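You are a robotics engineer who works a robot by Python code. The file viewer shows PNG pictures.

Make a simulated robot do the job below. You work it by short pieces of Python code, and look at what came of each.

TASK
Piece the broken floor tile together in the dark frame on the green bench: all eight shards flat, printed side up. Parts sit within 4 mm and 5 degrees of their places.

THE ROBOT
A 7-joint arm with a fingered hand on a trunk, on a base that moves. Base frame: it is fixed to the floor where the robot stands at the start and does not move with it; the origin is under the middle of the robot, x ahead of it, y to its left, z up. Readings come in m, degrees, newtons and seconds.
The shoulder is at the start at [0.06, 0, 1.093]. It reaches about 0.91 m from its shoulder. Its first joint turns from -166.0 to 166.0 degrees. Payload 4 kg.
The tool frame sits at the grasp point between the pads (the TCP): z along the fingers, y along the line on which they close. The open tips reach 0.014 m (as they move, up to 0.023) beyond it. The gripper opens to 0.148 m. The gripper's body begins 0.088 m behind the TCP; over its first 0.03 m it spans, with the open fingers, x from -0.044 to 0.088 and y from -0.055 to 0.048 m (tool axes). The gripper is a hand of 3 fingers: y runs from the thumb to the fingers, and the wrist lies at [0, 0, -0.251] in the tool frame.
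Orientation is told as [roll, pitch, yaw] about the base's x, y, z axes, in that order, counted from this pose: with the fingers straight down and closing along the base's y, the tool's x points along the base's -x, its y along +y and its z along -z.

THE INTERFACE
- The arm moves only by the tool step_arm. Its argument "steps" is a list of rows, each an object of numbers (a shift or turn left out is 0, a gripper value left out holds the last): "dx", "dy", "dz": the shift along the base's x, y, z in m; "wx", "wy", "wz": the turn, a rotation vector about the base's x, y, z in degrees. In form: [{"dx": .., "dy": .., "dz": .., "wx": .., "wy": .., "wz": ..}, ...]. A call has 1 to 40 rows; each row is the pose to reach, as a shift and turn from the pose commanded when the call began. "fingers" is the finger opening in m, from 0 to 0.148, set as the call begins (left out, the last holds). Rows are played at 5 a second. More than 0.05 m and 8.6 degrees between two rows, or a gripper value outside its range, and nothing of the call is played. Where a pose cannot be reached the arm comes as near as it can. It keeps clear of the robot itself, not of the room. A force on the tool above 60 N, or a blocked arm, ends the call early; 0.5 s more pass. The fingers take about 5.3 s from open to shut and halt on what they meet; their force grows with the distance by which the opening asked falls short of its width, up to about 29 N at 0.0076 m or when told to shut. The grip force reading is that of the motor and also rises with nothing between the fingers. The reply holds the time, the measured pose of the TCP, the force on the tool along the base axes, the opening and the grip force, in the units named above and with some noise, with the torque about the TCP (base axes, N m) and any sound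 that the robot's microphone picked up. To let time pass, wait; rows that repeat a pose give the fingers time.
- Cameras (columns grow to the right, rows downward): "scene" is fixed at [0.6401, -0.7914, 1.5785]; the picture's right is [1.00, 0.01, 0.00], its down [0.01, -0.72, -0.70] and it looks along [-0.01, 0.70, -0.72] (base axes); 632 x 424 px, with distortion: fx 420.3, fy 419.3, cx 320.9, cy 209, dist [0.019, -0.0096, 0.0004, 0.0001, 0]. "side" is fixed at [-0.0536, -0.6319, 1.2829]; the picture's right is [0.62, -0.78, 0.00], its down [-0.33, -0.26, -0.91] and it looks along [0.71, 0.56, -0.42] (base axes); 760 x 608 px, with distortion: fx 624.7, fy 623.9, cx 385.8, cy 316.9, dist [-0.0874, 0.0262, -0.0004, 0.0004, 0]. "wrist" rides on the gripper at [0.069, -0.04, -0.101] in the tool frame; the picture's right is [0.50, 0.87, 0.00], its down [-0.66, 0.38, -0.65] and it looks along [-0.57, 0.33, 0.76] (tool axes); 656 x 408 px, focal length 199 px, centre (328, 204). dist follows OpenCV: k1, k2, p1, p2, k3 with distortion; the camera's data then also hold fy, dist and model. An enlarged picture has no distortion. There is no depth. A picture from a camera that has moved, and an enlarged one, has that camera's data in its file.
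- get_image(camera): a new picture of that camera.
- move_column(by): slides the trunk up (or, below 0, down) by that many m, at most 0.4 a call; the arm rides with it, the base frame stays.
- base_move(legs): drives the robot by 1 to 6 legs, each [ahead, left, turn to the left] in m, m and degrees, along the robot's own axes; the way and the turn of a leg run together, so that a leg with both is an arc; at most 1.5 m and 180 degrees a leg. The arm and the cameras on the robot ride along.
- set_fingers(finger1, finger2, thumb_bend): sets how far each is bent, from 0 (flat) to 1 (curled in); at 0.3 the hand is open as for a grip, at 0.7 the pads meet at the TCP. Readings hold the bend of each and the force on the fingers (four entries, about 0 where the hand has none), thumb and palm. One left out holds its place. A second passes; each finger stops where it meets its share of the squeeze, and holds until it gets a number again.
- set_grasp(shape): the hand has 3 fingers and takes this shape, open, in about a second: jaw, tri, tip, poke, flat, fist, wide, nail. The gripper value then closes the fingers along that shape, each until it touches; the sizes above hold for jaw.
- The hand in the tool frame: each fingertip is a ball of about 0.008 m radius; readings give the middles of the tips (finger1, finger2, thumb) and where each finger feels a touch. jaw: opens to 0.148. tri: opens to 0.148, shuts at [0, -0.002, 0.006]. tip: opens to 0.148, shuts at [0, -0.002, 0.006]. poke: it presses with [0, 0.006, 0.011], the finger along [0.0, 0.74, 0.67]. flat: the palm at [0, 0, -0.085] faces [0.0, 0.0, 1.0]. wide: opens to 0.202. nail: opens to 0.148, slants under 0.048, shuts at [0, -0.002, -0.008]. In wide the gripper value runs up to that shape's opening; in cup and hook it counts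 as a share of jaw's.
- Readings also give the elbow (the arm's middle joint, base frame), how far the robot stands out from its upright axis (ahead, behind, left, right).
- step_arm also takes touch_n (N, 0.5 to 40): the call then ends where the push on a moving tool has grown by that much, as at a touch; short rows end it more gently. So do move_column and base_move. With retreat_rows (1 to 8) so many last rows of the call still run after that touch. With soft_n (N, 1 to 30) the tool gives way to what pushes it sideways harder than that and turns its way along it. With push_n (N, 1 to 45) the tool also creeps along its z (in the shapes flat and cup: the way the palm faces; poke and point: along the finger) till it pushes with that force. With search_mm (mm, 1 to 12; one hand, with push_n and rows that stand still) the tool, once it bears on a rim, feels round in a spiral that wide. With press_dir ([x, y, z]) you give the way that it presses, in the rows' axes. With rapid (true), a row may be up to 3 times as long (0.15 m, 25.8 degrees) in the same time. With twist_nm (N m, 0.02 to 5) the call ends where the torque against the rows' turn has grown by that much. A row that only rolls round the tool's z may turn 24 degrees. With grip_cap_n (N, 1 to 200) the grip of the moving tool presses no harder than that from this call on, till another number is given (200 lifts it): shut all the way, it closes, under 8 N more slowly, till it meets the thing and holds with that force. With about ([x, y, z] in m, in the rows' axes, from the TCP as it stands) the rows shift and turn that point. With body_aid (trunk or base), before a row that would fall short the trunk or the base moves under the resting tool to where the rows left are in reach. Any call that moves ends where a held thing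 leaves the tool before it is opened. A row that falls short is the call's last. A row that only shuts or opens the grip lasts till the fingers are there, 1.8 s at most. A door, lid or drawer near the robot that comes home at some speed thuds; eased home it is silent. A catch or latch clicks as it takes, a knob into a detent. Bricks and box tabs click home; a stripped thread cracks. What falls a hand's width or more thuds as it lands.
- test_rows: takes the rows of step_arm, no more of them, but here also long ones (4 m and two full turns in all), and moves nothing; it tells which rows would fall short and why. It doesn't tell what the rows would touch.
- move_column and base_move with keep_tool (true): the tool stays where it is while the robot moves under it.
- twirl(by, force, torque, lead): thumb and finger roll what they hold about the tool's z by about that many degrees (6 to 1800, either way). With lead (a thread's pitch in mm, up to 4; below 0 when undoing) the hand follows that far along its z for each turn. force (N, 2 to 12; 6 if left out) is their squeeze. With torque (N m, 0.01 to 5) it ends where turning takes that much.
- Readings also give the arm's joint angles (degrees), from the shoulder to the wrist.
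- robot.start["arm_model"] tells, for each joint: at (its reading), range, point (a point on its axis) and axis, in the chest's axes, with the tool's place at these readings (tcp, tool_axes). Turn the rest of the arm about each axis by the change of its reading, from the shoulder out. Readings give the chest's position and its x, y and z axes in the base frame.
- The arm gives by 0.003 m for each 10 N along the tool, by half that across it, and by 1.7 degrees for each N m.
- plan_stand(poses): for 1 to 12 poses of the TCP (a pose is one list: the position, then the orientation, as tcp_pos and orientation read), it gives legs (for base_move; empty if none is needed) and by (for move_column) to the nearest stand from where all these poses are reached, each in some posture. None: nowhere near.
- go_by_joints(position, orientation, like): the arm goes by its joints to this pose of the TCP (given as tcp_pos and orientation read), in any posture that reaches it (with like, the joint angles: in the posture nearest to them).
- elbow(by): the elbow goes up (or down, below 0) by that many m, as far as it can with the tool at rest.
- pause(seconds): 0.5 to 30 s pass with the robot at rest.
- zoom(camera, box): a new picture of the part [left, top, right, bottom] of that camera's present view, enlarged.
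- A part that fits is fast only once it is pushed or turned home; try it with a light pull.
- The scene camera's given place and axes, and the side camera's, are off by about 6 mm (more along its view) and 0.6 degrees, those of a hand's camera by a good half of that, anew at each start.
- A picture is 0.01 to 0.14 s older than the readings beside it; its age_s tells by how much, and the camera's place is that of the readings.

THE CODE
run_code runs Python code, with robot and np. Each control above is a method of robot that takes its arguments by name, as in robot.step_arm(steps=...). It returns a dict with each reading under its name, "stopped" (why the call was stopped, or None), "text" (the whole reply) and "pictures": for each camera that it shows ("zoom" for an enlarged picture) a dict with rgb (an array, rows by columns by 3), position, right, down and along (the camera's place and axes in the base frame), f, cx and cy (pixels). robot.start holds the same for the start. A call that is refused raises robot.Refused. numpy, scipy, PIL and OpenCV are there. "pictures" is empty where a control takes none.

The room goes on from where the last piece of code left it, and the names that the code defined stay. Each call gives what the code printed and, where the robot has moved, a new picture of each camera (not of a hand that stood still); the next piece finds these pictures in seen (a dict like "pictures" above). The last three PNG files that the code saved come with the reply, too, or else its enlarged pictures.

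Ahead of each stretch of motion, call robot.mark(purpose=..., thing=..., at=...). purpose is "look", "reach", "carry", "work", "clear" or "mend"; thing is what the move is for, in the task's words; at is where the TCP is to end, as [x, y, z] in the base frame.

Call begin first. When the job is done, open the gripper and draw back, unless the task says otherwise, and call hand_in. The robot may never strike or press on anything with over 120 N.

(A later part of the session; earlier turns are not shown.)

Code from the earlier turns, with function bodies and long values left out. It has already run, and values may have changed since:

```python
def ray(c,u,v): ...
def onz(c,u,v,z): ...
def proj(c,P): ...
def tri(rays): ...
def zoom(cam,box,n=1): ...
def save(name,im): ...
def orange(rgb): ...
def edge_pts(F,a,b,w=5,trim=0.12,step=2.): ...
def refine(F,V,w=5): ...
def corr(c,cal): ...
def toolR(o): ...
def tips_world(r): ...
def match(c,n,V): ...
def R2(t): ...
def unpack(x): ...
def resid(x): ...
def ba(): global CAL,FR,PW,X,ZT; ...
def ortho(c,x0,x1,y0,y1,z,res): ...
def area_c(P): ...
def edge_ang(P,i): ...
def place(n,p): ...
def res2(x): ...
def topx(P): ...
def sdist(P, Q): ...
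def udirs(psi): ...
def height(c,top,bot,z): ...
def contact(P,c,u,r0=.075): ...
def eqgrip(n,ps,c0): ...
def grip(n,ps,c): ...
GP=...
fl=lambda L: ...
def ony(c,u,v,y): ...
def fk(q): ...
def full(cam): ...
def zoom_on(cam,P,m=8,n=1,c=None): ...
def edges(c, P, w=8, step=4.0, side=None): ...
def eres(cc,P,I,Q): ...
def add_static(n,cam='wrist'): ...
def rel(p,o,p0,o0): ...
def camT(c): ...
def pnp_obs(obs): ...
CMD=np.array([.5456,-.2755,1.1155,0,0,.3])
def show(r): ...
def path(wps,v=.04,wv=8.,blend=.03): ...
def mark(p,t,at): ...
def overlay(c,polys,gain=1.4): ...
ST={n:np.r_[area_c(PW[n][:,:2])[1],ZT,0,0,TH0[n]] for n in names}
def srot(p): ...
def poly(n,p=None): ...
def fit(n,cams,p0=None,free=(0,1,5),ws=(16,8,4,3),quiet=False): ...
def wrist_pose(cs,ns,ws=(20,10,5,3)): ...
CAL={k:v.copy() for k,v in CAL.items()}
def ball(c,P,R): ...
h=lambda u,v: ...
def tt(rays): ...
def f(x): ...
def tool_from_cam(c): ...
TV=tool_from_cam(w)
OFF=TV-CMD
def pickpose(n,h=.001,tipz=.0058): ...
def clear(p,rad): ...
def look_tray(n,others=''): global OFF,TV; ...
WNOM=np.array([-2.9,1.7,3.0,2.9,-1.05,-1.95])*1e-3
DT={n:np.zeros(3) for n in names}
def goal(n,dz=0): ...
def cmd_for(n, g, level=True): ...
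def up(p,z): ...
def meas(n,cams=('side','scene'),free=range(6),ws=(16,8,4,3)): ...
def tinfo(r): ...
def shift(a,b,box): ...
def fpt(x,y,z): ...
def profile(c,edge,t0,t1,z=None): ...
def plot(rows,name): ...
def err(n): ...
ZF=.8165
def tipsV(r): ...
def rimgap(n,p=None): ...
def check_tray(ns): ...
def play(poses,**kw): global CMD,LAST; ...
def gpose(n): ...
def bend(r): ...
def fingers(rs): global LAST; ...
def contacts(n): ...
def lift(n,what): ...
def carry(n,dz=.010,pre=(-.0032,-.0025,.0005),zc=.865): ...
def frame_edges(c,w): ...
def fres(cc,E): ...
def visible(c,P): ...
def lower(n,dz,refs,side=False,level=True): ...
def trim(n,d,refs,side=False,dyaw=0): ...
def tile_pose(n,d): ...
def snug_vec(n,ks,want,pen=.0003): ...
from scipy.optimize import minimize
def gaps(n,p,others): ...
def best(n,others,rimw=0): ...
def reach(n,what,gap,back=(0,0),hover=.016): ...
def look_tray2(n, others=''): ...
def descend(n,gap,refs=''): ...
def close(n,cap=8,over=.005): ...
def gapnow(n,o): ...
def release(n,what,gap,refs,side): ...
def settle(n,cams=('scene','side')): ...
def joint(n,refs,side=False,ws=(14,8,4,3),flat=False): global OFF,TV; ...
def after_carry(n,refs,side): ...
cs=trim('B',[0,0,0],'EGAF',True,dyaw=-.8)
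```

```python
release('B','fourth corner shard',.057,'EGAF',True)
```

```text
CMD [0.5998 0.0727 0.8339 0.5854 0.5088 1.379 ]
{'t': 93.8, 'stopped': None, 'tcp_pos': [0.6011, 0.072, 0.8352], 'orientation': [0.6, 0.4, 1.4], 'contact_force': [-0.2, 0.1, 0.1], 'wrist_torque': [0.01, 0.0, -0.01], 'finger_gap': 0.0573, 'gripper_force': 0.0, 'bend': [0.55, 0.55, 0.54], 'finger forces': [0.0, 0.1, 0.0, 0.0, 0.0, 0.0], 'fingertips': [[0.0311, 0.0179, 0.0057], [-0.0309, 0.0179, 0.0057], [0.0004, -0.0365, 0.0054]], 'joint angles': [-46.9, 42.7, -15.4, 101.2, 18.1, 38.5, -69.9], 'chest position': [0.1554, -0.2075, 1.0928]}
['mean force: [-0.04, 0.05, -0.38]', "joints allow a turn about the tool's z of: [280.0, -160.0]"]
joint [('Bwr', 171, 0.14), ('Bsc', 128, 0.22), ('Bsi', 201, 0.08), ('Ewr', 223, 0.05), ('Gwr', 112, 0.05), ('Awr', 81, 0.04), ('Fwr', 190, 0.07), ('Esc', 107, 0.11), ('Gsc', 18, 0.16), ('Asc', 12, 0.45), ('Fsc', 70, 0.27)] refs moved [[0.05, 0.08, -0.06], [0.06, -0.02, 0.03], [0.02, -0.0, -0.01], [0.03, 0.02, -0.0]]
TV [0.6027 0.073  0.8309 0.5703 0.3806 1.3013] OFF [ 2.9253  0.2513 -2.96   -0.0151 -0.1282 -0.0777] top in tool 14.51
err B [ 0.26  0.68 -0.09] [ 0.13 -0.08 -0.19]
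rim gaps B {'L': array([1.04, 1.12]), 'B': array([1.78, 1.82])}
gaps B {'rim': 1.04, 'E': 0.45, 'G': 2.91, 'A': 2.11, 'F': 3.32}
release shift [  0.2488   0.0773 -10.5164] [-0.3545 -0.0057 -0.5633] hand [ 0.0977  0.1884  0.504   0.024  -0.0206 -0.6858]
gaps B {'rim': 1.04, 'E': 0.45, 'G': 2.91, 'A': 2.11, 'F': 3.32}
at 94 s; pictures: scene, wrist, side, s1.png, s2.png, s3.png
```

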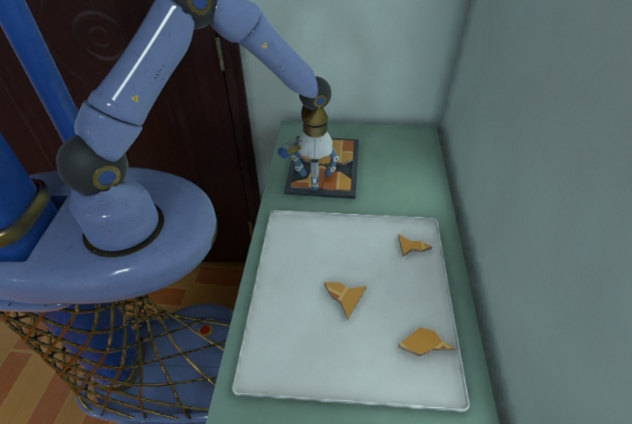

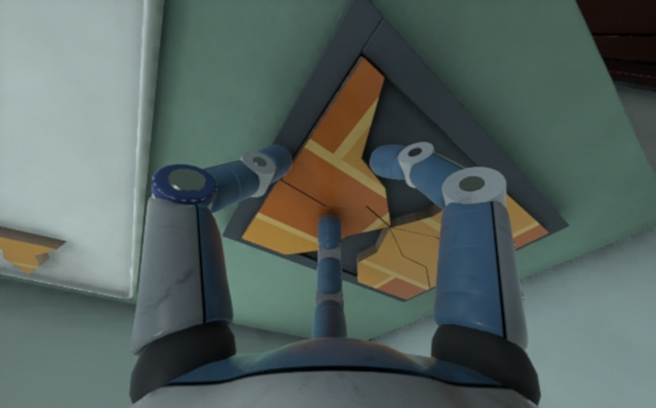

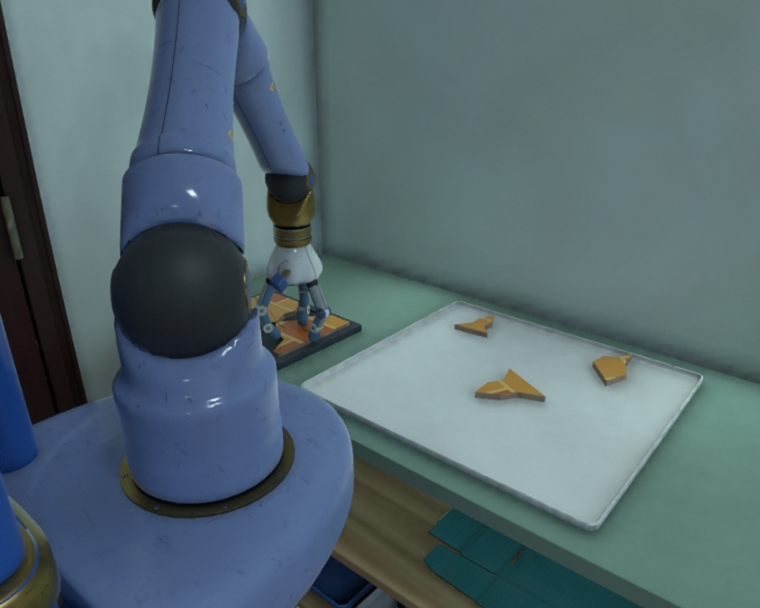

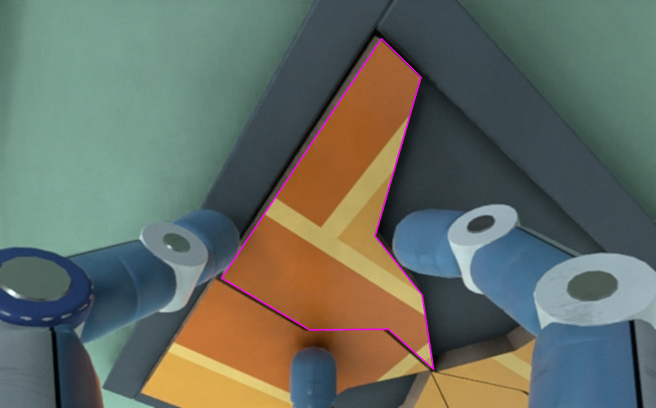

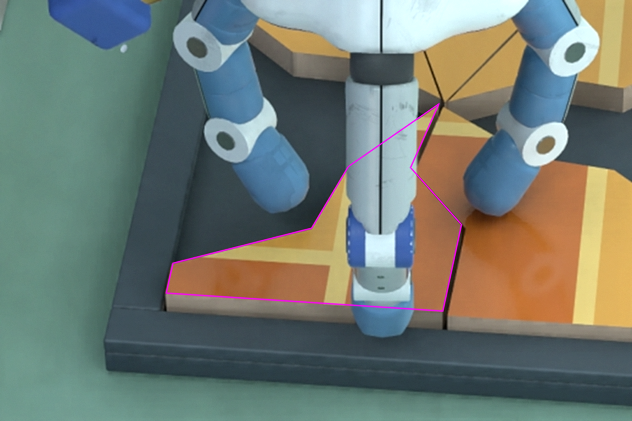

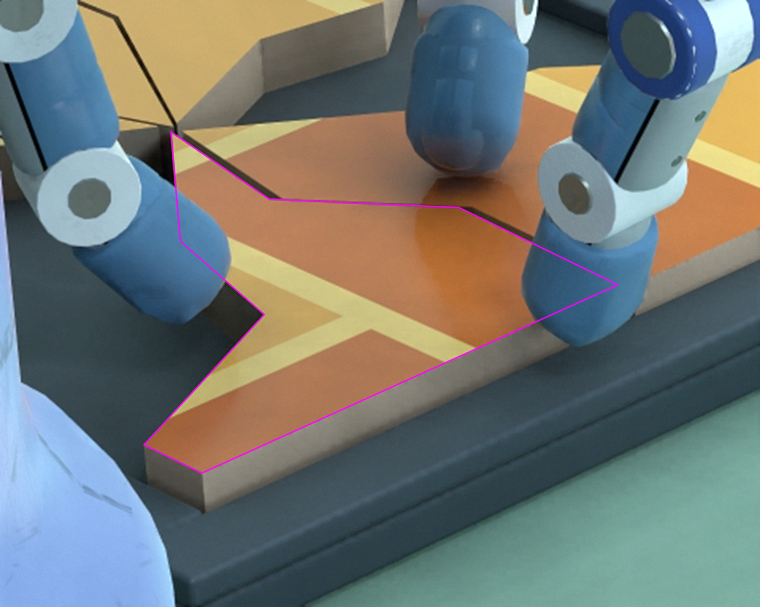

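```python
ST['B'][2:5]=[ZF,0,0]
def trim(n,d,refs,side=False,dyaw=0):
    d=np.array(d)*1e-3; t=CMD+np.r_[d,0,0,dyaw]; r=play([CMD+(t-CMD)*.85,t]); ST[n][:3]+=d; return joint(n,refs,side,ws=(12,8,4,3))
GP['H']=eqgrip('H',50,(-1,6,32)); check_tray('H'); ZG=.8173
OFFT=np.array([0,-.0025,-.0028,0,-.2,-.1])
r=reach('H','sixth shard',.060)
CAL['wrist']=WNOM.copy(); check_tray('H')
z=look_tray2('H','DC'); save('s1.png',overlay(z,[poly('H')]))
if np.abs(OFF-OFFT)[:3].max()<.003 and np.abs(OFF[3:]).max()<.7:
    OFF=OFF*.6+OFFT*.4
    e=descend('H',.060,'DC')
    if np.abs(e[:2]).max()<1.2 and -1.1<e[2]<.5: close('H')
```

```text
H pos [ 831.1  -388.56  812.7 ] ang [  0.     0.   -50.47] n [277, 219] med 0.08 edges [0, 1, 2, 3, 4, 5, 6]
   moved [ 0.05 -0.02]
{'H': array([6. , 6.3, 5.8])}
CMD [ 0.8355 -0.3807  0.8361  0.      0.2    -0.3652]
{'t': 97.5, 'stopped': None, 'tcp_pos': [0.8366, -0.3796, 0.8358], 'orientation': [0.2, 0.3, -0.5], 'contact_force': [-0.3, -0.1, 0.0], 'wrist_torque': [0.02, 0.04, 0.0], 'finger_gap': 0.061, 'gripper_force': 0.0, 'bend': [0.54, 0.54, 0.53], 'finger forces': [0.1, 0.0, 0.0, 0.0, 0.0, 0.0], 'fingertips': [[0.0331, 0.0182, 0.0056], [-0.0329, 0.0188, 0.0062], [-0.0002, -0.0382, 0.0052]], 'joint angles': [10.4, 71.8, -16.5, 39.8, 16.7, 70.3, -110.8], 'chest position': [0.1555, -0.2077, 1.0928]}
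["joints allow a turn about the tool's z of: [290.0, -70.0]"]
H pos [ 831.09 -388.55  812.7 ] ang [  0.     0.   -50.46] n [259, 160] med 0.08 edges [0, 1, 2, 3, 4, 5, 6]
   moved [-0.  0.]
wrist [-4.0853  0.624   3.0028 -3.0035 -2.1453 -5.8022] [73, 43, 17] 0.07742615933955534
wrist [-4.4831  0.3832  3.0108 -2.342  -0.8466 -5.7654] [213, 0, 0, 107, 61, 25] 0.15510817827673345
TV [ 0.8366 -0.3831  0.8332  0.2097  0.2378 -0.5232] OFF [ 1.1295 -2.3788 -2.89    0.2097  0.0378 -0.1581]
CMD [ 0.8348 -0.3808  0.8202 -0.1258  0.0573 -0.3246]
{'t': 98.8, 'stopped': None, 'tcp_pos': [0.8347, -0.3826, 0.819], 'orientation': [0.2, 0.3, -0.4], 'contact_force': [0.3, 0.2, -0.3], 'wrist_torque': [0.06, 0.0, 0.01], 'finger_gap': 0.061, 'gripper_force': 0.2, 'bend': [0.54, 0.54, 0.53], 'finger forces': [0.0, 0.2, 0.0, 0.1, 0.1, 0.0], 'fingertips': [[0.0331, 0.0182, 0.0056], [-0.0329, 0.0188, 0.0062], [-0.0002, -0.0382, 0.0052]], 'joint angles': [10.8, 73.2, -16.2, 39.8, 16.7, 68.8, -111.1], 'chest position': [0.1555, -0.2077, 1.0928]}
["joints allow a turn about the tool's z of: [290.0, -70.0]"]
wrist [-4.7929  0.9709  2.2361 -1.9067 -1.4327 -4.6388] [219, 0, 0, 107, 24, 32] 0.1432660852988974
TV [ 0.8358 -0.3849  0.8172  0.1833  0.2124 -0.5048] OFF [ 0.9525 -4.1335 -2.9593  0.3091  0.1551 -0.1802]
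off [ 0.2748 -1.7062 -0.1054  0.1833  0.2124 -0.0454]
contact r [33.1944 32.0309 29.7897] ang [-20.  -7.  25.] to vertex [21.4  6.1 14.3]
at 99 s; pictures: scene, wrist, side, s1.png
```

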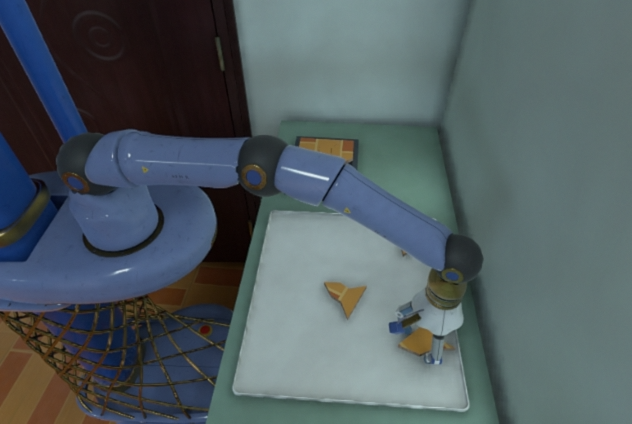

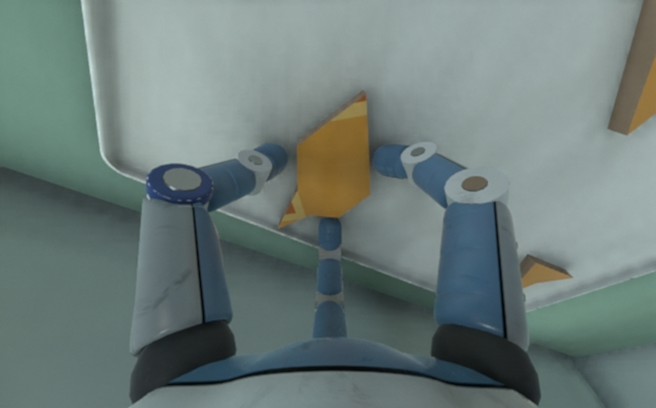

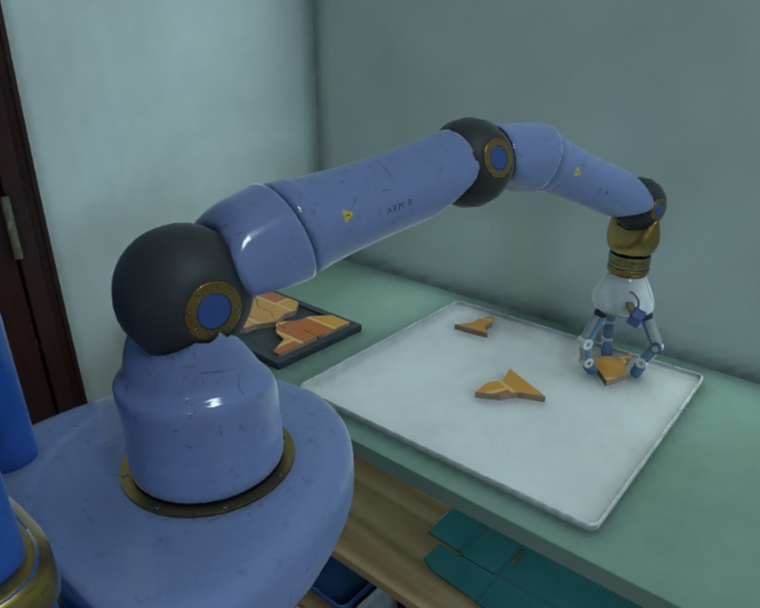

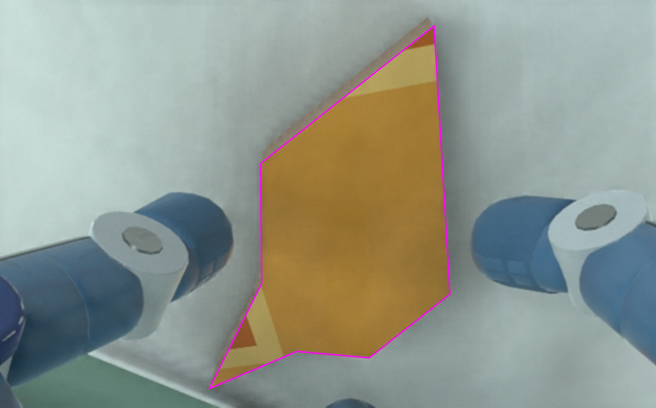

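```python
def close(n,cap=8,over=.005,d=(0,0,0)):
    t=CMD+np.r_[np.array(d)*1e-3,0,0,0]
    r=play([t]*3,fingers=float(2*(GP[n]['r'].min()-.008-over)),grip_cap_n=cap); s0=ST[n].copy(); cs=meas(n); print('moved',(ST[n]-s0)*1e3); z=look_tray(n); contacts(n); print('top in tool',(TV[2]-ST[n][2])*1e3)
    save('s1.png',overlay(z,[poly(n)])); save('s2.png',overlay(cs[0],[poly(n)]))
close('H',d=(-.2,1.4,-.2))
```

```text
CMD [ 0.8346 -0.3794  0.82   -0.1258  0.0573 -0.3246]
{'t': 99.9, 'stopped': None, 'tcp_pos': [0.8351, -0.3809, 0.8188], 'orientation': [0.1, 0.3, -0.4], 'contact_force': [0.8, -0.5, -0.4], 'wrist_torque': [0.03, 0.02, 0.01], 'finger_gap': 0.0507, 'gripper_force': 8.6, 'bend': [0.57, 0.58, 0.56], 'finger forces': [5.5, 5.4, 0.1, 0.0, 4.4, 0.0], 'fingertips': [[0.0281, 0.0164, 0.0053], [-0.0271, 0.0146, 0.005], [-0.0001, -0.0315, 0.0048]], 'joint angles': [10.6, 73.1, -16.2, 40.0, 16.7, 68.7, -110.9], 'chest position': [0.1556, -0.2077, 1.0928]}
['mean force: [0.01, -0.38, 0.29]', 'touch: [[0.0241, 0.0119, 0.0041], [-0.0227, 0.013, 0.0053], [0.0027, -0.0271, 0.0049]]', "joints allow a turn about the tool's z of: [290.0, -70.0]"]
  tip r 32.5 z 5.3  touch dr -5.7 z 4.1
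  tip r 30.8 z 5.0  touch dr -4.6 z 5.3
  tip r 31.5 z 4.8  touch dr -4.3 z 4.9
H pos [ 830.58 -389.64  812.69] ang [  0.05  -0.   -50.22] n [222, 149] med 0.09 edges [0, 1, 2, 3, 4, 5, 6]
moved [-0.5144 -1.0879 -0.0053  0.8296 -0.039   4.1061]
wrist [-4.8592  0.1855  3.7048 -1.7852  0.2839 -6.9276] [192] 0.10076211413826211
TV [ 0.8359 -0.3837  0.8168  0.1427  0.1535 -0.4664] OFF [ 1.2652 -4.3447 -3.1411  0.2685  0.0962 -0.1419]
contact r [31.7462 30.5289 31.8057] ang [-20.  -6.  25.] to vertex [18.9  4.6 14.9]
top in tool 4.122144856099852
at 100 s; pictures: scene, wrist, side, s1.png, s2.png
```

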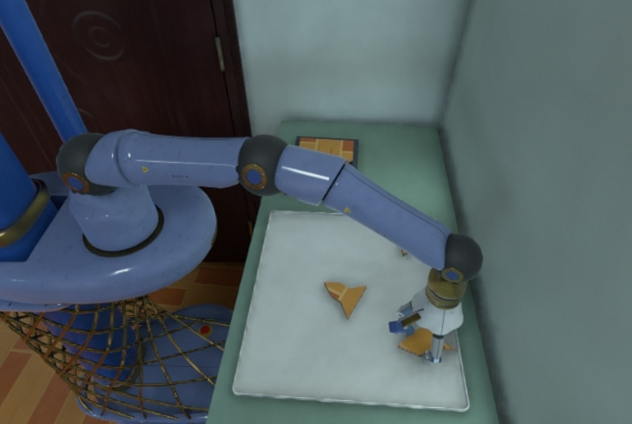

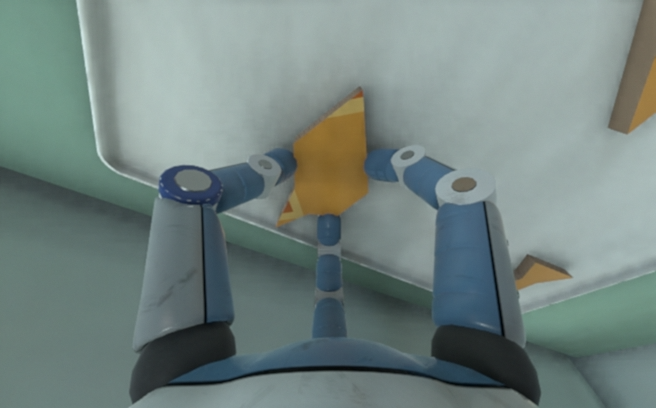

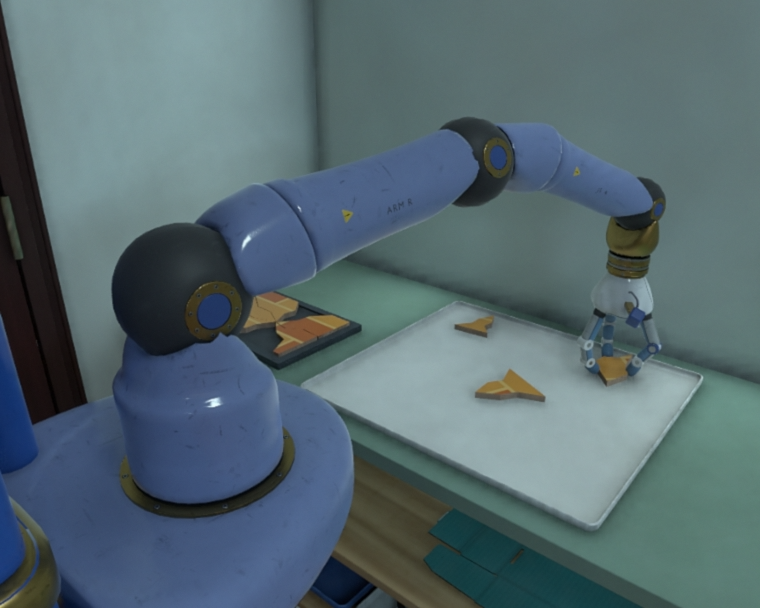

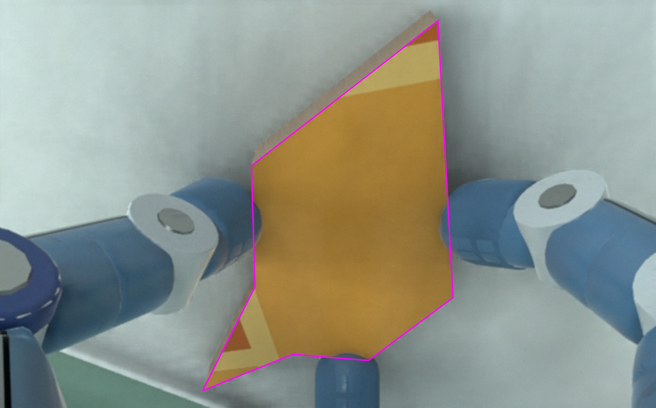

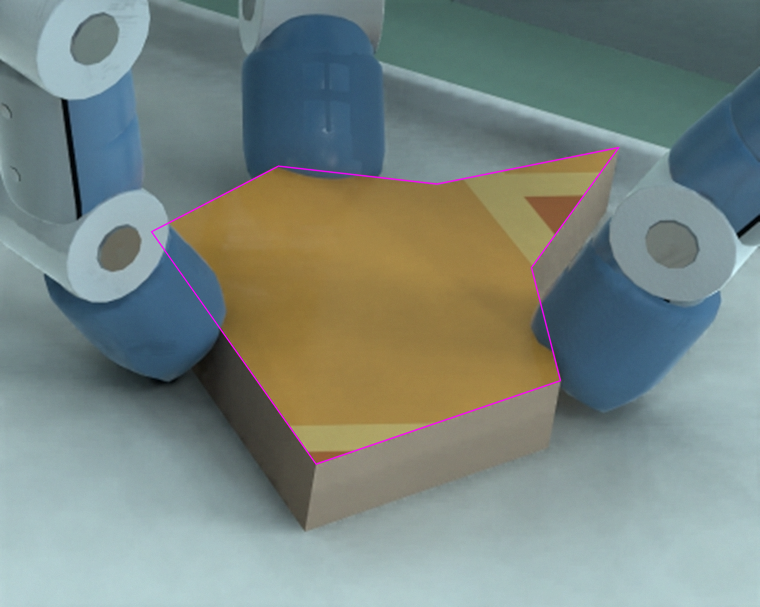

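```python
def bestHC():
    sv=ST['H'].copy(); sc=np.array([1e-3,1e-3,.02])
    def G_(x):
        ST['H']=tile_pose('H',x[:3]*sc); return gaps('H',ST['H'],'BGAE'),gaps('C',tile_pose('C',x[3:]*sc),'HGB')
    f=lambda x:np.log(np.exp(-5e3*np.concatenate([v for g in G_(x) for v in g.values()])).sum())
    s=minimize(f,np.array([0,.8,0,0,.8,0]),method='Powell'); print(s.x*[1,1,1.15,1,1,1.15],[{k:round(float(v.min()*1e3),2) for k,v in g.items()} for g in G_(s.x)]); ST['H']=sv; return s.x[:3]*sc
DT['H']=bestHC()
if lift('H','sixth shard') and carry('H',dz=.016,pre=(-.001,-.004,0)):
    cs=after_carry('H','BEGAF',True)
```

```text
[-0.2177  0.6702  0.012  -0.2817  0.763   0.1989] [{'rim': 0.73, 'B': 0.79, 'G': 2.59, 'A': 2.57, 'E': 2.6}, {'rim': 0.66, 'H': 0.79, 'G': 0.75, 'B': 1.71}]
CMD [ 0.8346 -0.3794  0.839  -0.1258  0.0573 -0.3246]
{'t': 101.2, 'stopped': None, 'tcp_pos': [0.8354, -0.3798, 0.8378], 'orientation': [0.1, 0.3, -0.4], 'contact_force': [-0.4, 0.5, -0.9], 'wrist_torque': [0.0, 0.01, 0.01], 'finger_gap': 0.0507, 'gripper_force': 8.3, 'bend': [0.57, 0.58, 0.56], 'finger forces': [5.3, 5.3, 0.1, 0.1, 4.4, 0.1], 'fingertips': [[0.0281, 0.0164, 0.0053], [-0.0271, 0.0146, 0.005], [-0.0001, -0.0315, 0.0048]], 'joint angles': [10.6, 71.3, -16.1, 40.4, 16.3, 70.1, -110.9], 'chest position': [0.1557, -0.2077, 1.0928]}
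['touch: [[0.0241, 0.0105, 0.006], [-0.0222, 0.0126, 0.0054], [0.0029, -0.0268, 0.0058]]', "joints allow a turn about the tool's z of: [290.0, -70.0]"]
  tip r 32.5 z 5.3  touch dr -6.2 z 6.0
  tip r 30.8 z 5.0  touch dr -5.3 z 5.4
  tip r 31.5 z 4.8  touch dr -4.5 z 5.8
H pos [ 830.61 -389.79  831.32] ang [  0.37  -0.35 -50.03] n [220, 150] med 0.11 edges [0, 1, 2, 3, 4, 5, 6]
lifted [ 0.0253 -0.1517 18.6299  5.6101 -6.008   3.3449]
CMD [ 0.5627  0.1169  0.8401 -0.4968  0.4017 45.8009]
{'t': 105.2, 'stopped': None, 'tcp_pos': [0.5625, 0.117, 0.8391], 'orientation': [-0.3, 0.2, 45.8], 'contact_force': [0.3, -0.4, -0.7], 'wrist_torque': [0.0, 0.04, -0.01], 'finger_gap': 0.0507, 'gripper_force': 8.0, 'bend': [0.57, 0.58, 0.56], 'finger forces': [5.4, 4.8, 0.0, 0.0, 4.9, 0.0], 'fingertips': [[0.0281, 0.0149, 0.0049], [-0.0271, 0.0146, 0.005], [-0.0001, -0.0315, 0.0048]], 'joint angles': [-47.8, 41.1, -6.5, 101.3, 6.3, 38.2, -97.4], 'chest position': [0.1554, -0.2075, 1.0927]}
['touch: [[0.0243, 0.0113, 0.0062], [-0.0223, 0.0135, 0.0046], [0.003, -0.0263, 0.0058]]', "joints allow a turn about the tool's z of: [310.0, -120.0]"]
  tip r 31.8 z 4.9  touch dr -5.0 z 6.2
  tip r 30.8 z 5.0  touch dr -4.7 z 4.6
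  tip r 31.5 z 4.8  touch dr -5.0 z 5.8
H pos [565.26 109.71 832.5 ] ang [ 0.    0.   -3.09] n [103, 84] med 0.66 edges [0, 1, 2, 3, 4, 5, 6]
wrist [ -2.632    2.1975   6.8511   2.4387   2.0202 -16.8554] [67] 0.18982322324259282
wrist [-3.3098  1.8315  6.563   0.5344  5.7145 -9.9792] [163] 0.10242541718859446
TV [ 0.5645  0.1183  0.8359 -0.4028  0.1682 46.0489] OFF [ 1.8238  1.4237 -4.1142  0.094  -0.2334  0.248 ]
joint [('Hwr', 140, 0.12), ('Hsc', 95, 0.17), ('Hsi', 85, 0.08), ('Bwr', 189, 0.17), ('Ewr', 189, 0.09), ('Gwr', 131, 0.08), ('Awr', 121, 0.09), ('Fwr', 155, 0.08), ('Bsc', 103, 0.2), ('Esc', 116, 0.13), ('Gsc', 24, 0.23), ('Asc', 56, 0.24), ('Fsc', 88, 0.15)] refs moved [[-0.09, 0.04, -0.03], [-0.12, 0.04, -0.03], [-0.05, -0.09, 0.03], [-0.11, 0.17, -0.02], [-0.06, 0.05, -0.03]]
TV [ 0.5644  0.1174  0.8372 -0.5286  0.0858 45.5897] OFF [ 1.6701  0.5081 -2.8777 -0.0318 -0.3159 -0.2112] top in tool 3.79
err H [-0.72  0.4  16.89] [ 0.56 -0.32  0.25]
rim gaps H {'L': array([0.  , 0.18])}
gaps H {'rim': 0.0, 'B': 1.15, 'E': 3.55, 'G': 2.52, 'A': 3.17, 'F': 4.42}
at 105 s; pictures: scene, wrist, side, s1.png, s2.png
```

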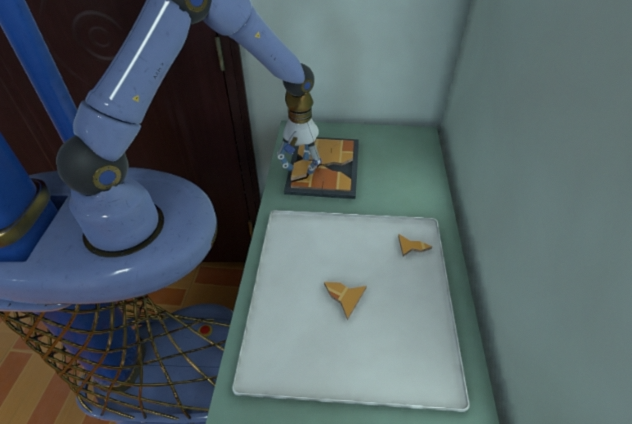

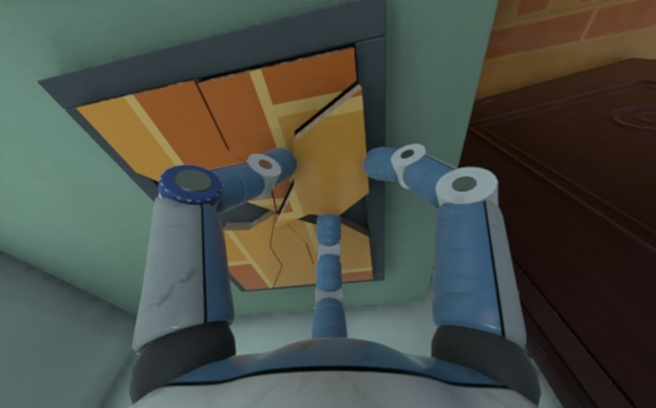

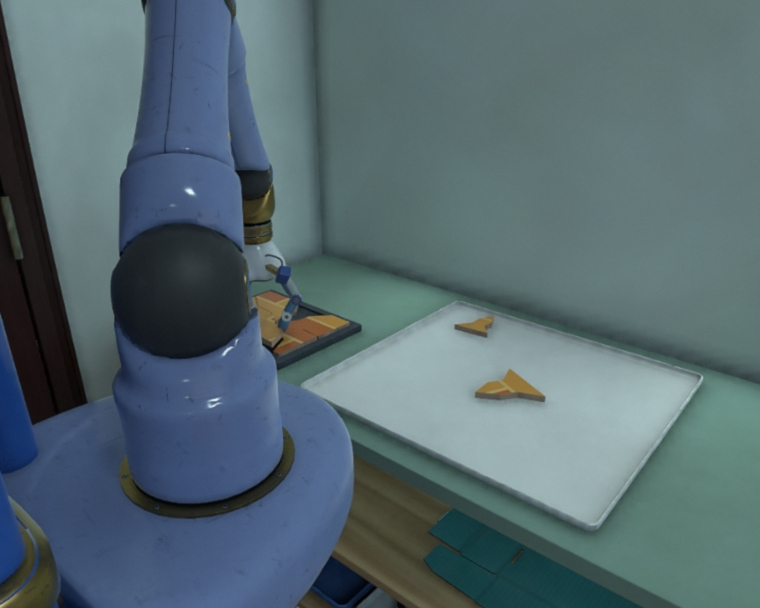

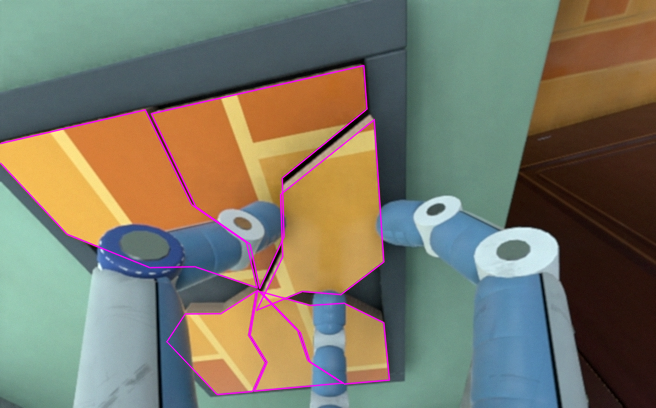

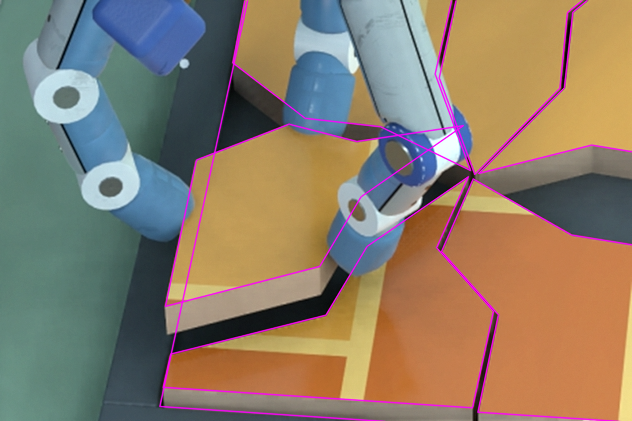

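```python
DT['H']=bestHC()
cs=lower('H',.011,'BEGAF',True); save('s1.png',overlay(cs[0],[poly('H')],1.6))
```

```text
[-0.2502  0.6942  0.0038 -0.3017  0.7316  0.2115] [{'rim': 0.69, 'B': 0.72, 'G': 2.53, 'A': 2.5, 'E': 2.52}, {'rim': 0.63, 'H': 0.73, 'G': 0.69, 'B': 1.65}]
CMD [ 0.5634  0.1165  0.8341 -0.6625  1.0248 45.545 ]
{'t': 106.0, 'stopped': None, 'tcp_pos': [0.5642, 0.1165, 0.8348], 'orientation': [-0.5, 1.1, 45.7], 'contact_force': [0.0, -0.1, -1.3], 'wrist_torque': [-0.01, -0.03, 0.01], 'finger_gap': 0.0507, 'gripper_force': 7.7, 'bend': [0.57, 0.58, 0.56], 'finger forces': [5.1, 4.7, 0.1, 0.0, 5.0, 0.0], 'fingertips': [[0.0281, 0.0149, 0.0049], [-0.0271, 0.0146, 0.005], [-0.0001, -0.0315, 0.0048]], 'joint angles': [-47.8, 42.4, -6.6, 100.0, 6.0, 39.1, -97.2], 'chest position': [0.1555, -0.2074, 1.0927]}
['touch: [[0.0235, 0.0108, 0.0057], [-0.0215, 0.0115, 0.0055], [0.0029, -0.0268, 0.0061]]', "joints allow a turn about the tool's z of: [310.0, -120.0]"]
  tip r 31.8 z 4.9  touch dr -5.9 z 5.7
  tip r 30.8 z 5.0  touch dr -6.4 z 5.5
  tip r 31.5 z 4.8  touch dr -4.5 z 6.1
joint [('Hwr', 144, 0.12), ('Hsc', 95, 0.14), ('Hsi', 105, 0.08), ('Bwr', 188, 0.12), ('Ewr', 206, 0.09), ('Gwr', 143, 0.09), ('Awr', 122, 0.11), ('Fwr', 147, 0.06), ('Bsc', 95, 0.21), ('Esc', 116, 0.12), ('Gsc', 19, 0.23), ('Asc', 47, 0.23), ('Fsc', 88, 0.14)] refs moved [[-0.02, -0.02, -0.04], [-0.02, -0.0, -0.01], [-0.04, 0.04, 0.03], [-0.04, 0.02, 0.01], [-0.04, 0.01, -0.01]]
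TV [ 0.566   0.1177  0.8311 -0.7332  1.0427 45.5524] OFF [ 2.5251  1.1867 -3.013  -0.0707  0.018   0.0074] top in tool 3.59
err H [ 0.81  0.62 10.99] [-0.17  0.13  0.2 ]
rim gaps H {'L': array([1.5 , 1.61])}
gaps H {'rim': 1.5, 'B': 0.28, 'E': 2.5, 'G': 1.57, 'A': 1.61, 'F': 2.82}
at 106 s; pictures: scene, wrist, side, s1.png
```

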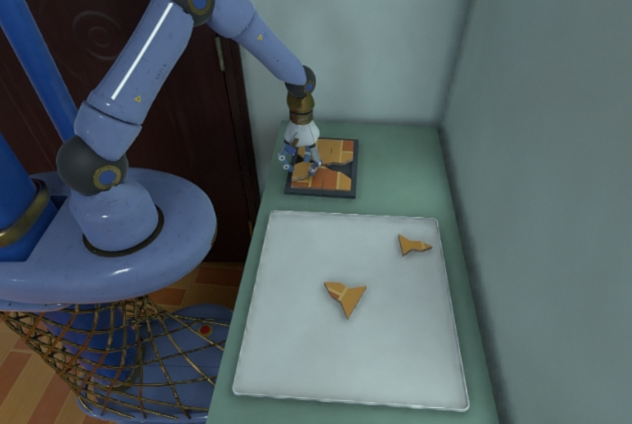

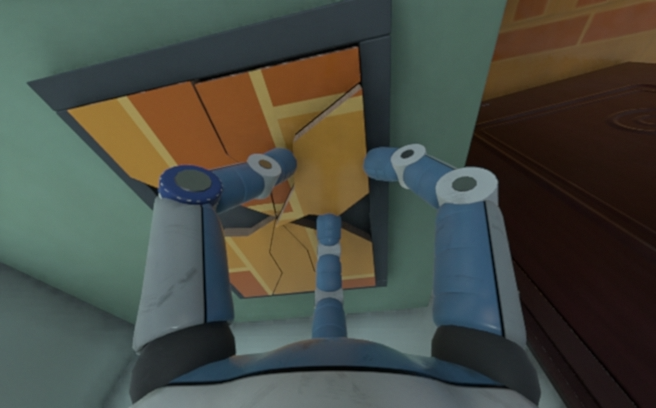

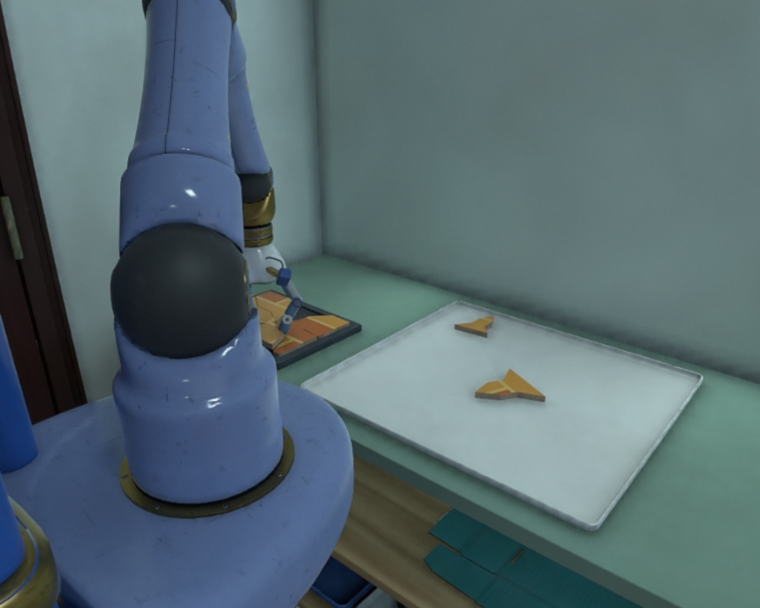

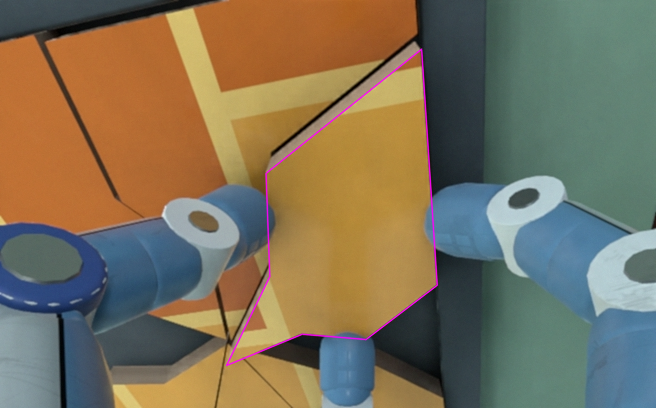

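```python
cs=trim('H',[-.8,-.4,-.3],'BEGAF',True)
if min(gapnow('H','BEGAF').values())>.5: release('H','sixth shard',.058,'BEGAF',True); best('C','HGB')
```

```text
CMD [ 0.5626  0.1161  0.8338 -0.6625  1.0248 45.545 ]
{'t': 106.7, 'stopped': None, 'tcp_pos': [0.5615, 0.1159, 0.8318], 'orientation': [-0.6, 1.1, 45.6], 'contact_force': [-0.9, -0.2, -0.8], 'wrist_torque': [-0.02, -0.02, -0.01], 'finger_gap': 0.0507, 'gripper_force': 8.3, 'bend': [0.57, 0.58, 0.56], 'finger forces': [5.3, 4.7, 0.0, 0.0, 4.9, 0.0], 'fingertips': [[0.0281, 0.0149, 0.0049], [-0.0271, 0.0146, 0.005], [-0.0001, -0.0315, 0.0048]], 'joint angles': [-47.9, 42.4, -6.5, 100.4, 6.0, 38.6, -97.1], 'chest position': [0.1554, -0.2074, 1.0927]}
['touch: [[0.0241, 0.0111, 0.0056], [-0.0225, 0.0115, 0.0053], [0.0024, -0.0271, 0.0058]]', "joints allow a turn about the tool's z of: [310.0, -120.0]"]
  tip r 31.8 z 4.9  touch dr -5.3 z 5.6
  tip r 30.8 z 5.0  touch dr -5.5 z 5.3
  tip r 31.5 z 4.8  touch dr -4.3 z 5.8
joint [('Hwr', 149, 0.16), ('Hsc', 95, 0.09), ('Hsi', 114, 0.09), ('Bwr', 189, 0.08), ('Ewr', 208, 0.08), ('Gwr', 150, 0.07), ('Awr', 125, 0.13), ('Fwr', 144, 0.11), ('Bsc', 94, 0.18), ('Esc', 116, 0.11), ('Gsc', 18, 0.27), ('Asc', 64, 0.28), ('Fsc', 88, 0.19)] refs moved [[0.17, -0.11, 0.05], [0.07, -0.03, 0.04], [0.04, -0.15, 0.02], [0.05, -0.05, 0.04], [0.03, -0.07, 0.06]]
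TV [ 0.5645  0.1169  0.8291 -0.7007  0.999  45.6058] OFF [ 1.8841  0.8164 -4.6724 -0.0383 -0.0257  0.0608] top in tool 3.58
err H [-0.34 -0.08  9.03] [-0.29  0.36 -0.53]
rim gaps H {'L': array([ 0.6 , -0.06])}
gaps H {'rim': -0.06, 'B': 0.71, 'E': 2.31, 'G': 2.97, 'A': 2.75, 'F': 3.9}
gaps H {'rim': -0.06, 'B': 0.71, 'E': 2.31, 'G': 2.97, 'A': 2.75, 'F': 3.9}
at 107 s; pictures: scene, wrist, side, 906_zoom.png, 907_zoom.png, 908_zoom.png
```

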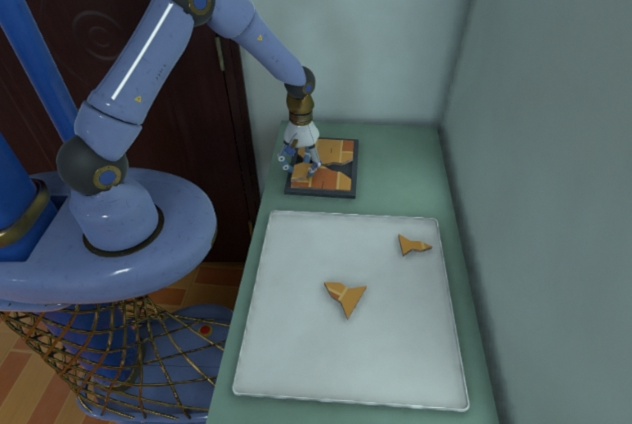

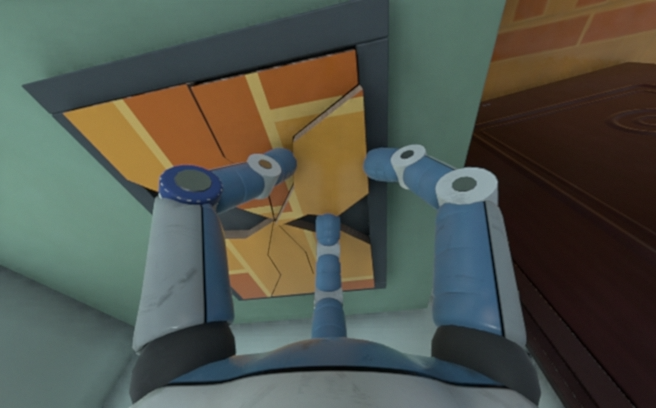

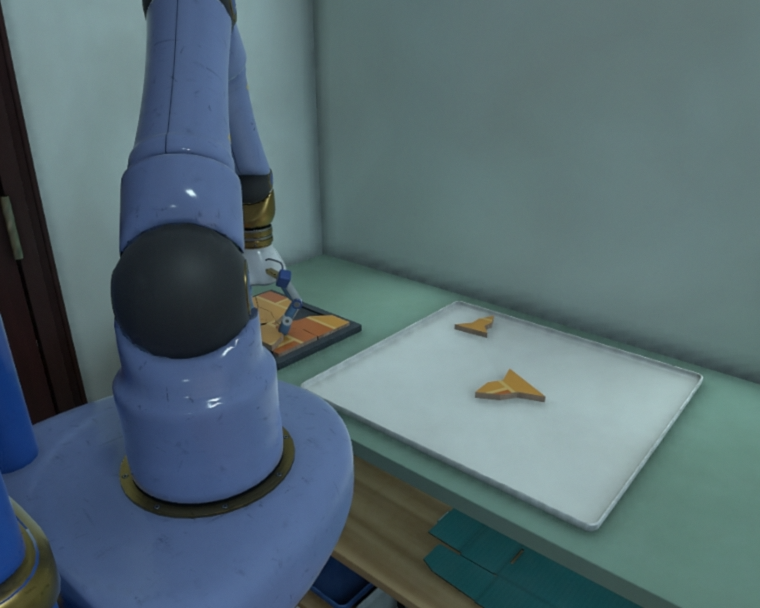

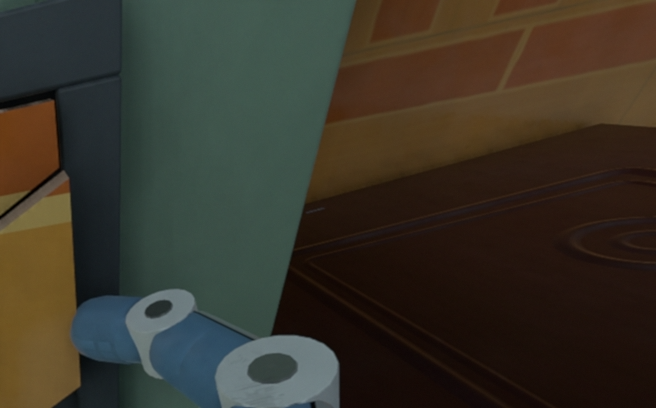

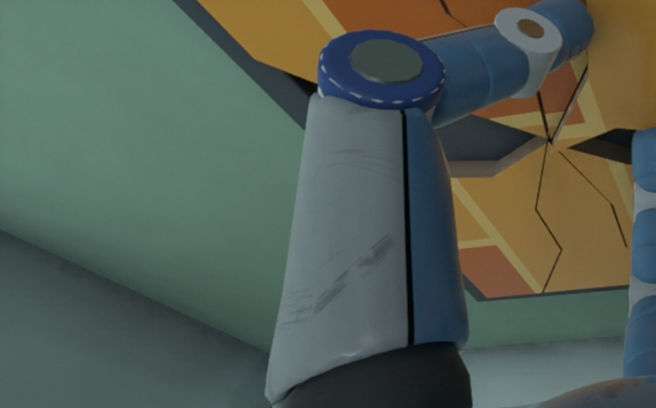

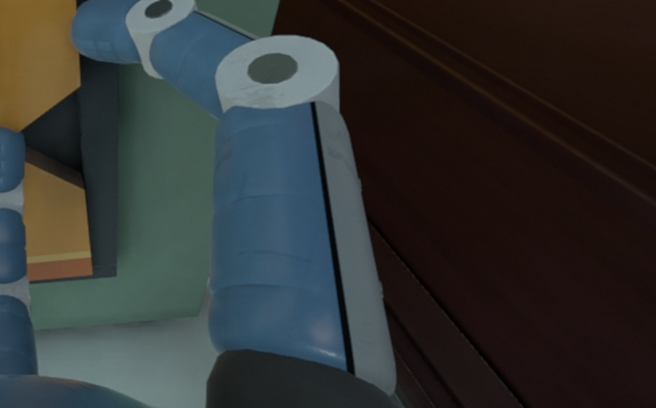

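```python
cs=trim('H',[.2,.1,0],'BEGAF',True,dyaw=.7)
g=gapnow('H','BEGAF')
if g['rim']>.2 and (g['B']>.4 or (ST['H'][2]-ZF<.0096 and g['B']>0)): release('H','sixth shard',.058,'BEGAF',True); best('C','HGB')
```

```text
CMD [ 0.5628  0.1162  0.8338 -0.6625  1.0248 46.245 ]
{'t': 107.4, 'stopped': None, 'tcp_pos': [0.564, 0.1164, 0.8323], 'orientation': [-0.6, 1.0, 46.3], 'contact_force': [-0.6, -1.0, -1.4], 'wrist_torque': [0.01, 0.01, 0.03], 'finger_gap': 0.0507, 'gripper_force': 8.1, 'bend': [0.57, 0.58, 0.56], 'finger forces': [5.3, 4.7, 0.0, 0.1, 5.0, 0.0], 'fingertips': [[0.0281, 0.0149, 0.0049], [-0.0271, 0.0146, 0.005], [-0.0001, -0.0315, 0.0048]], 'joint angles': [-47.8, 42.5, -6.4, 100.2, 5.9, 38.7, -97.5], 'chest position': [0.1554, -0.2074, 1.0927]}
['touch: [[0.0239, 0.0113, 0.0062], [-0.0219, 0.0123, 0.0044], [0.0021, -0.0273, 0.0062]]', "joints allow a turn about the tool's z of: [310.0, -120.0]"]
  tip r 31.8 z 4.9  touch dr -5.4 z 6.2
  tip r 30.8 z 5.0  touch dr -5.7 z 4.4
  tip r 31.5 z 4.8  touch dr -4.1 z 6.2
joint [('Hwr', 151, 0.11), ('Hsc', 99, 0.53), ('Hsi', 109, 0.1), ('Bwr', 192, 0.09), ('Ewr', 210, 0.07), ('Gwr', 145, 0.06), ('Awr', 128, 0.1), ('Fwr', 145, 0.08), ('Bsc', 96, 0.24), ('Esc', 116, 0.11), ('Gsc', 19, 0.21), ('Asc', 53, 0.26), ('Fsc', 87, 0.16)] refs moved [[-0.05, 0.07, -0.0], [-0.01, 0.02, -0.01], [-0.02, 0.04, 0.01], [-0.01, 0.03, -0.01], [-0.03, 0.04, -0.02]]
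TV [ 0.5652  0.1175  0.8293 -0.7164  1.0256 46.1236] OFF [ 2.3039  1.2434 -4.466  -0.0539  0.0008 -0.1214] top in tool 3.49
err H [0.24 0.47 9.33] [-0.39  0.3   0.3 ]
rim gaps H {'L': array([0.92, 1.14])}
gaps H {'rim': 0.92, 'B': 0.85, 'E': 2.97, 'G': 1.88, 'A': 2.3, 'F': 3.48}
gaps H {'rim': 0.92, 'B': 0.85, 'E': 2.97, 'G': 1.88, 'A': 2.3, 'F': 3.48}
CMD [ 0.5628  0.1162  0.8338 -0.6625  1.0248 46.245 ]
{'t': 108.7, 'stopped': None, 'tcp_pos': [0.564, 0.1164, 0.8325], 'orientation': [-0.6, 1.1, 46.1], 'contact_force': [-0.5, -0.2, 0.2], 'wrist_torque': [0.0, 0.0, 0.0], 'finger_gap': 0.0582, 'gripper_force': 0.1, 'bend': [0.55, 0.55, 0.54], 'finger forces': [0.1, 0.0, 0.0, 0.0, 0.1, 0.0], 'fingertips': [[0.0311, 0.0186, 0.0059], [-0.0316, 0.0183, 0.0048], [-0.0004, -0.0355, 0.0058]], 'joint angles': [-47.8, 42.4, -6.4, 100.2, 5.9, 38.8, -97.5], 'chest position': [0.1554, -0.2075, 1.0927]}
['mean force: [0.01, 0.09, -0.29]', "joints allow a turn about the tool's z of: [310.0, -120.0]"]
joint [('Hwr', 186, 0.15), ('Hsc', 100, 0.29), ('Hsi', 151, 0.09), ('Bwr', 215, 0.08), ('Ewr', 212, 0.07), ('Gwr', 153, 0.09), ('Awr', 127, 0.11), ('Fwr', 150, 0.1), ('Bsc', 66, 0.24), ('Esc', 116, 0.12), ('Gsc', 19, 0.18), ('Asc', 48, 0.27), ('Fsc', 87, 0.15)] refs moved [[-0.06, 0.01, 0.01], [-0.07, 0.01, -0.01], [-0.04, -0.0, 0.03], [-0.07, -0.01, -0.02], [-0.03, 0.0, -0.02]]
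TV [ 0.5649  0.1175  0.8294 -0.7375  1.011  46.0756] OFF [ 2.0743  1.3124 -4.3806 -0.075  -0.0138 -0.1694] top in tool 12.96
err H [-0.47  0.24 -0.05] [ 0.06 -0.13  0.62]
rim gaps H {'L': array([0.13, 0.7 ])}
gaps H {'rim': 0.13, 'B': 0.74, 'E': 3.64, 'G': 2.38, 'A': 3.07, 'F': 4.35}
release shift [-0.7155 -0.2394 -9.3755] [ 0.45   -0.4358  0.3264] hand [-0.2296  0.0691  0.0854 -0.0211 -0.0146 -0.048 ]
gaps H {'rim': 0.13, 'B': 0.74, 'E': 3.64, 'G': 2.38, 'A': 3.07, 'F': 4.35}
best C [-0.52  0.99] 0.34 {'rim': np.float64(0.33), 'H': np.float64(0.4), 'G': np.float64(0.37), 'B': np.float64(2.13)}
at 109 s; pictures: scene, wrist, side, s1.png, s2.png, s3.png
```

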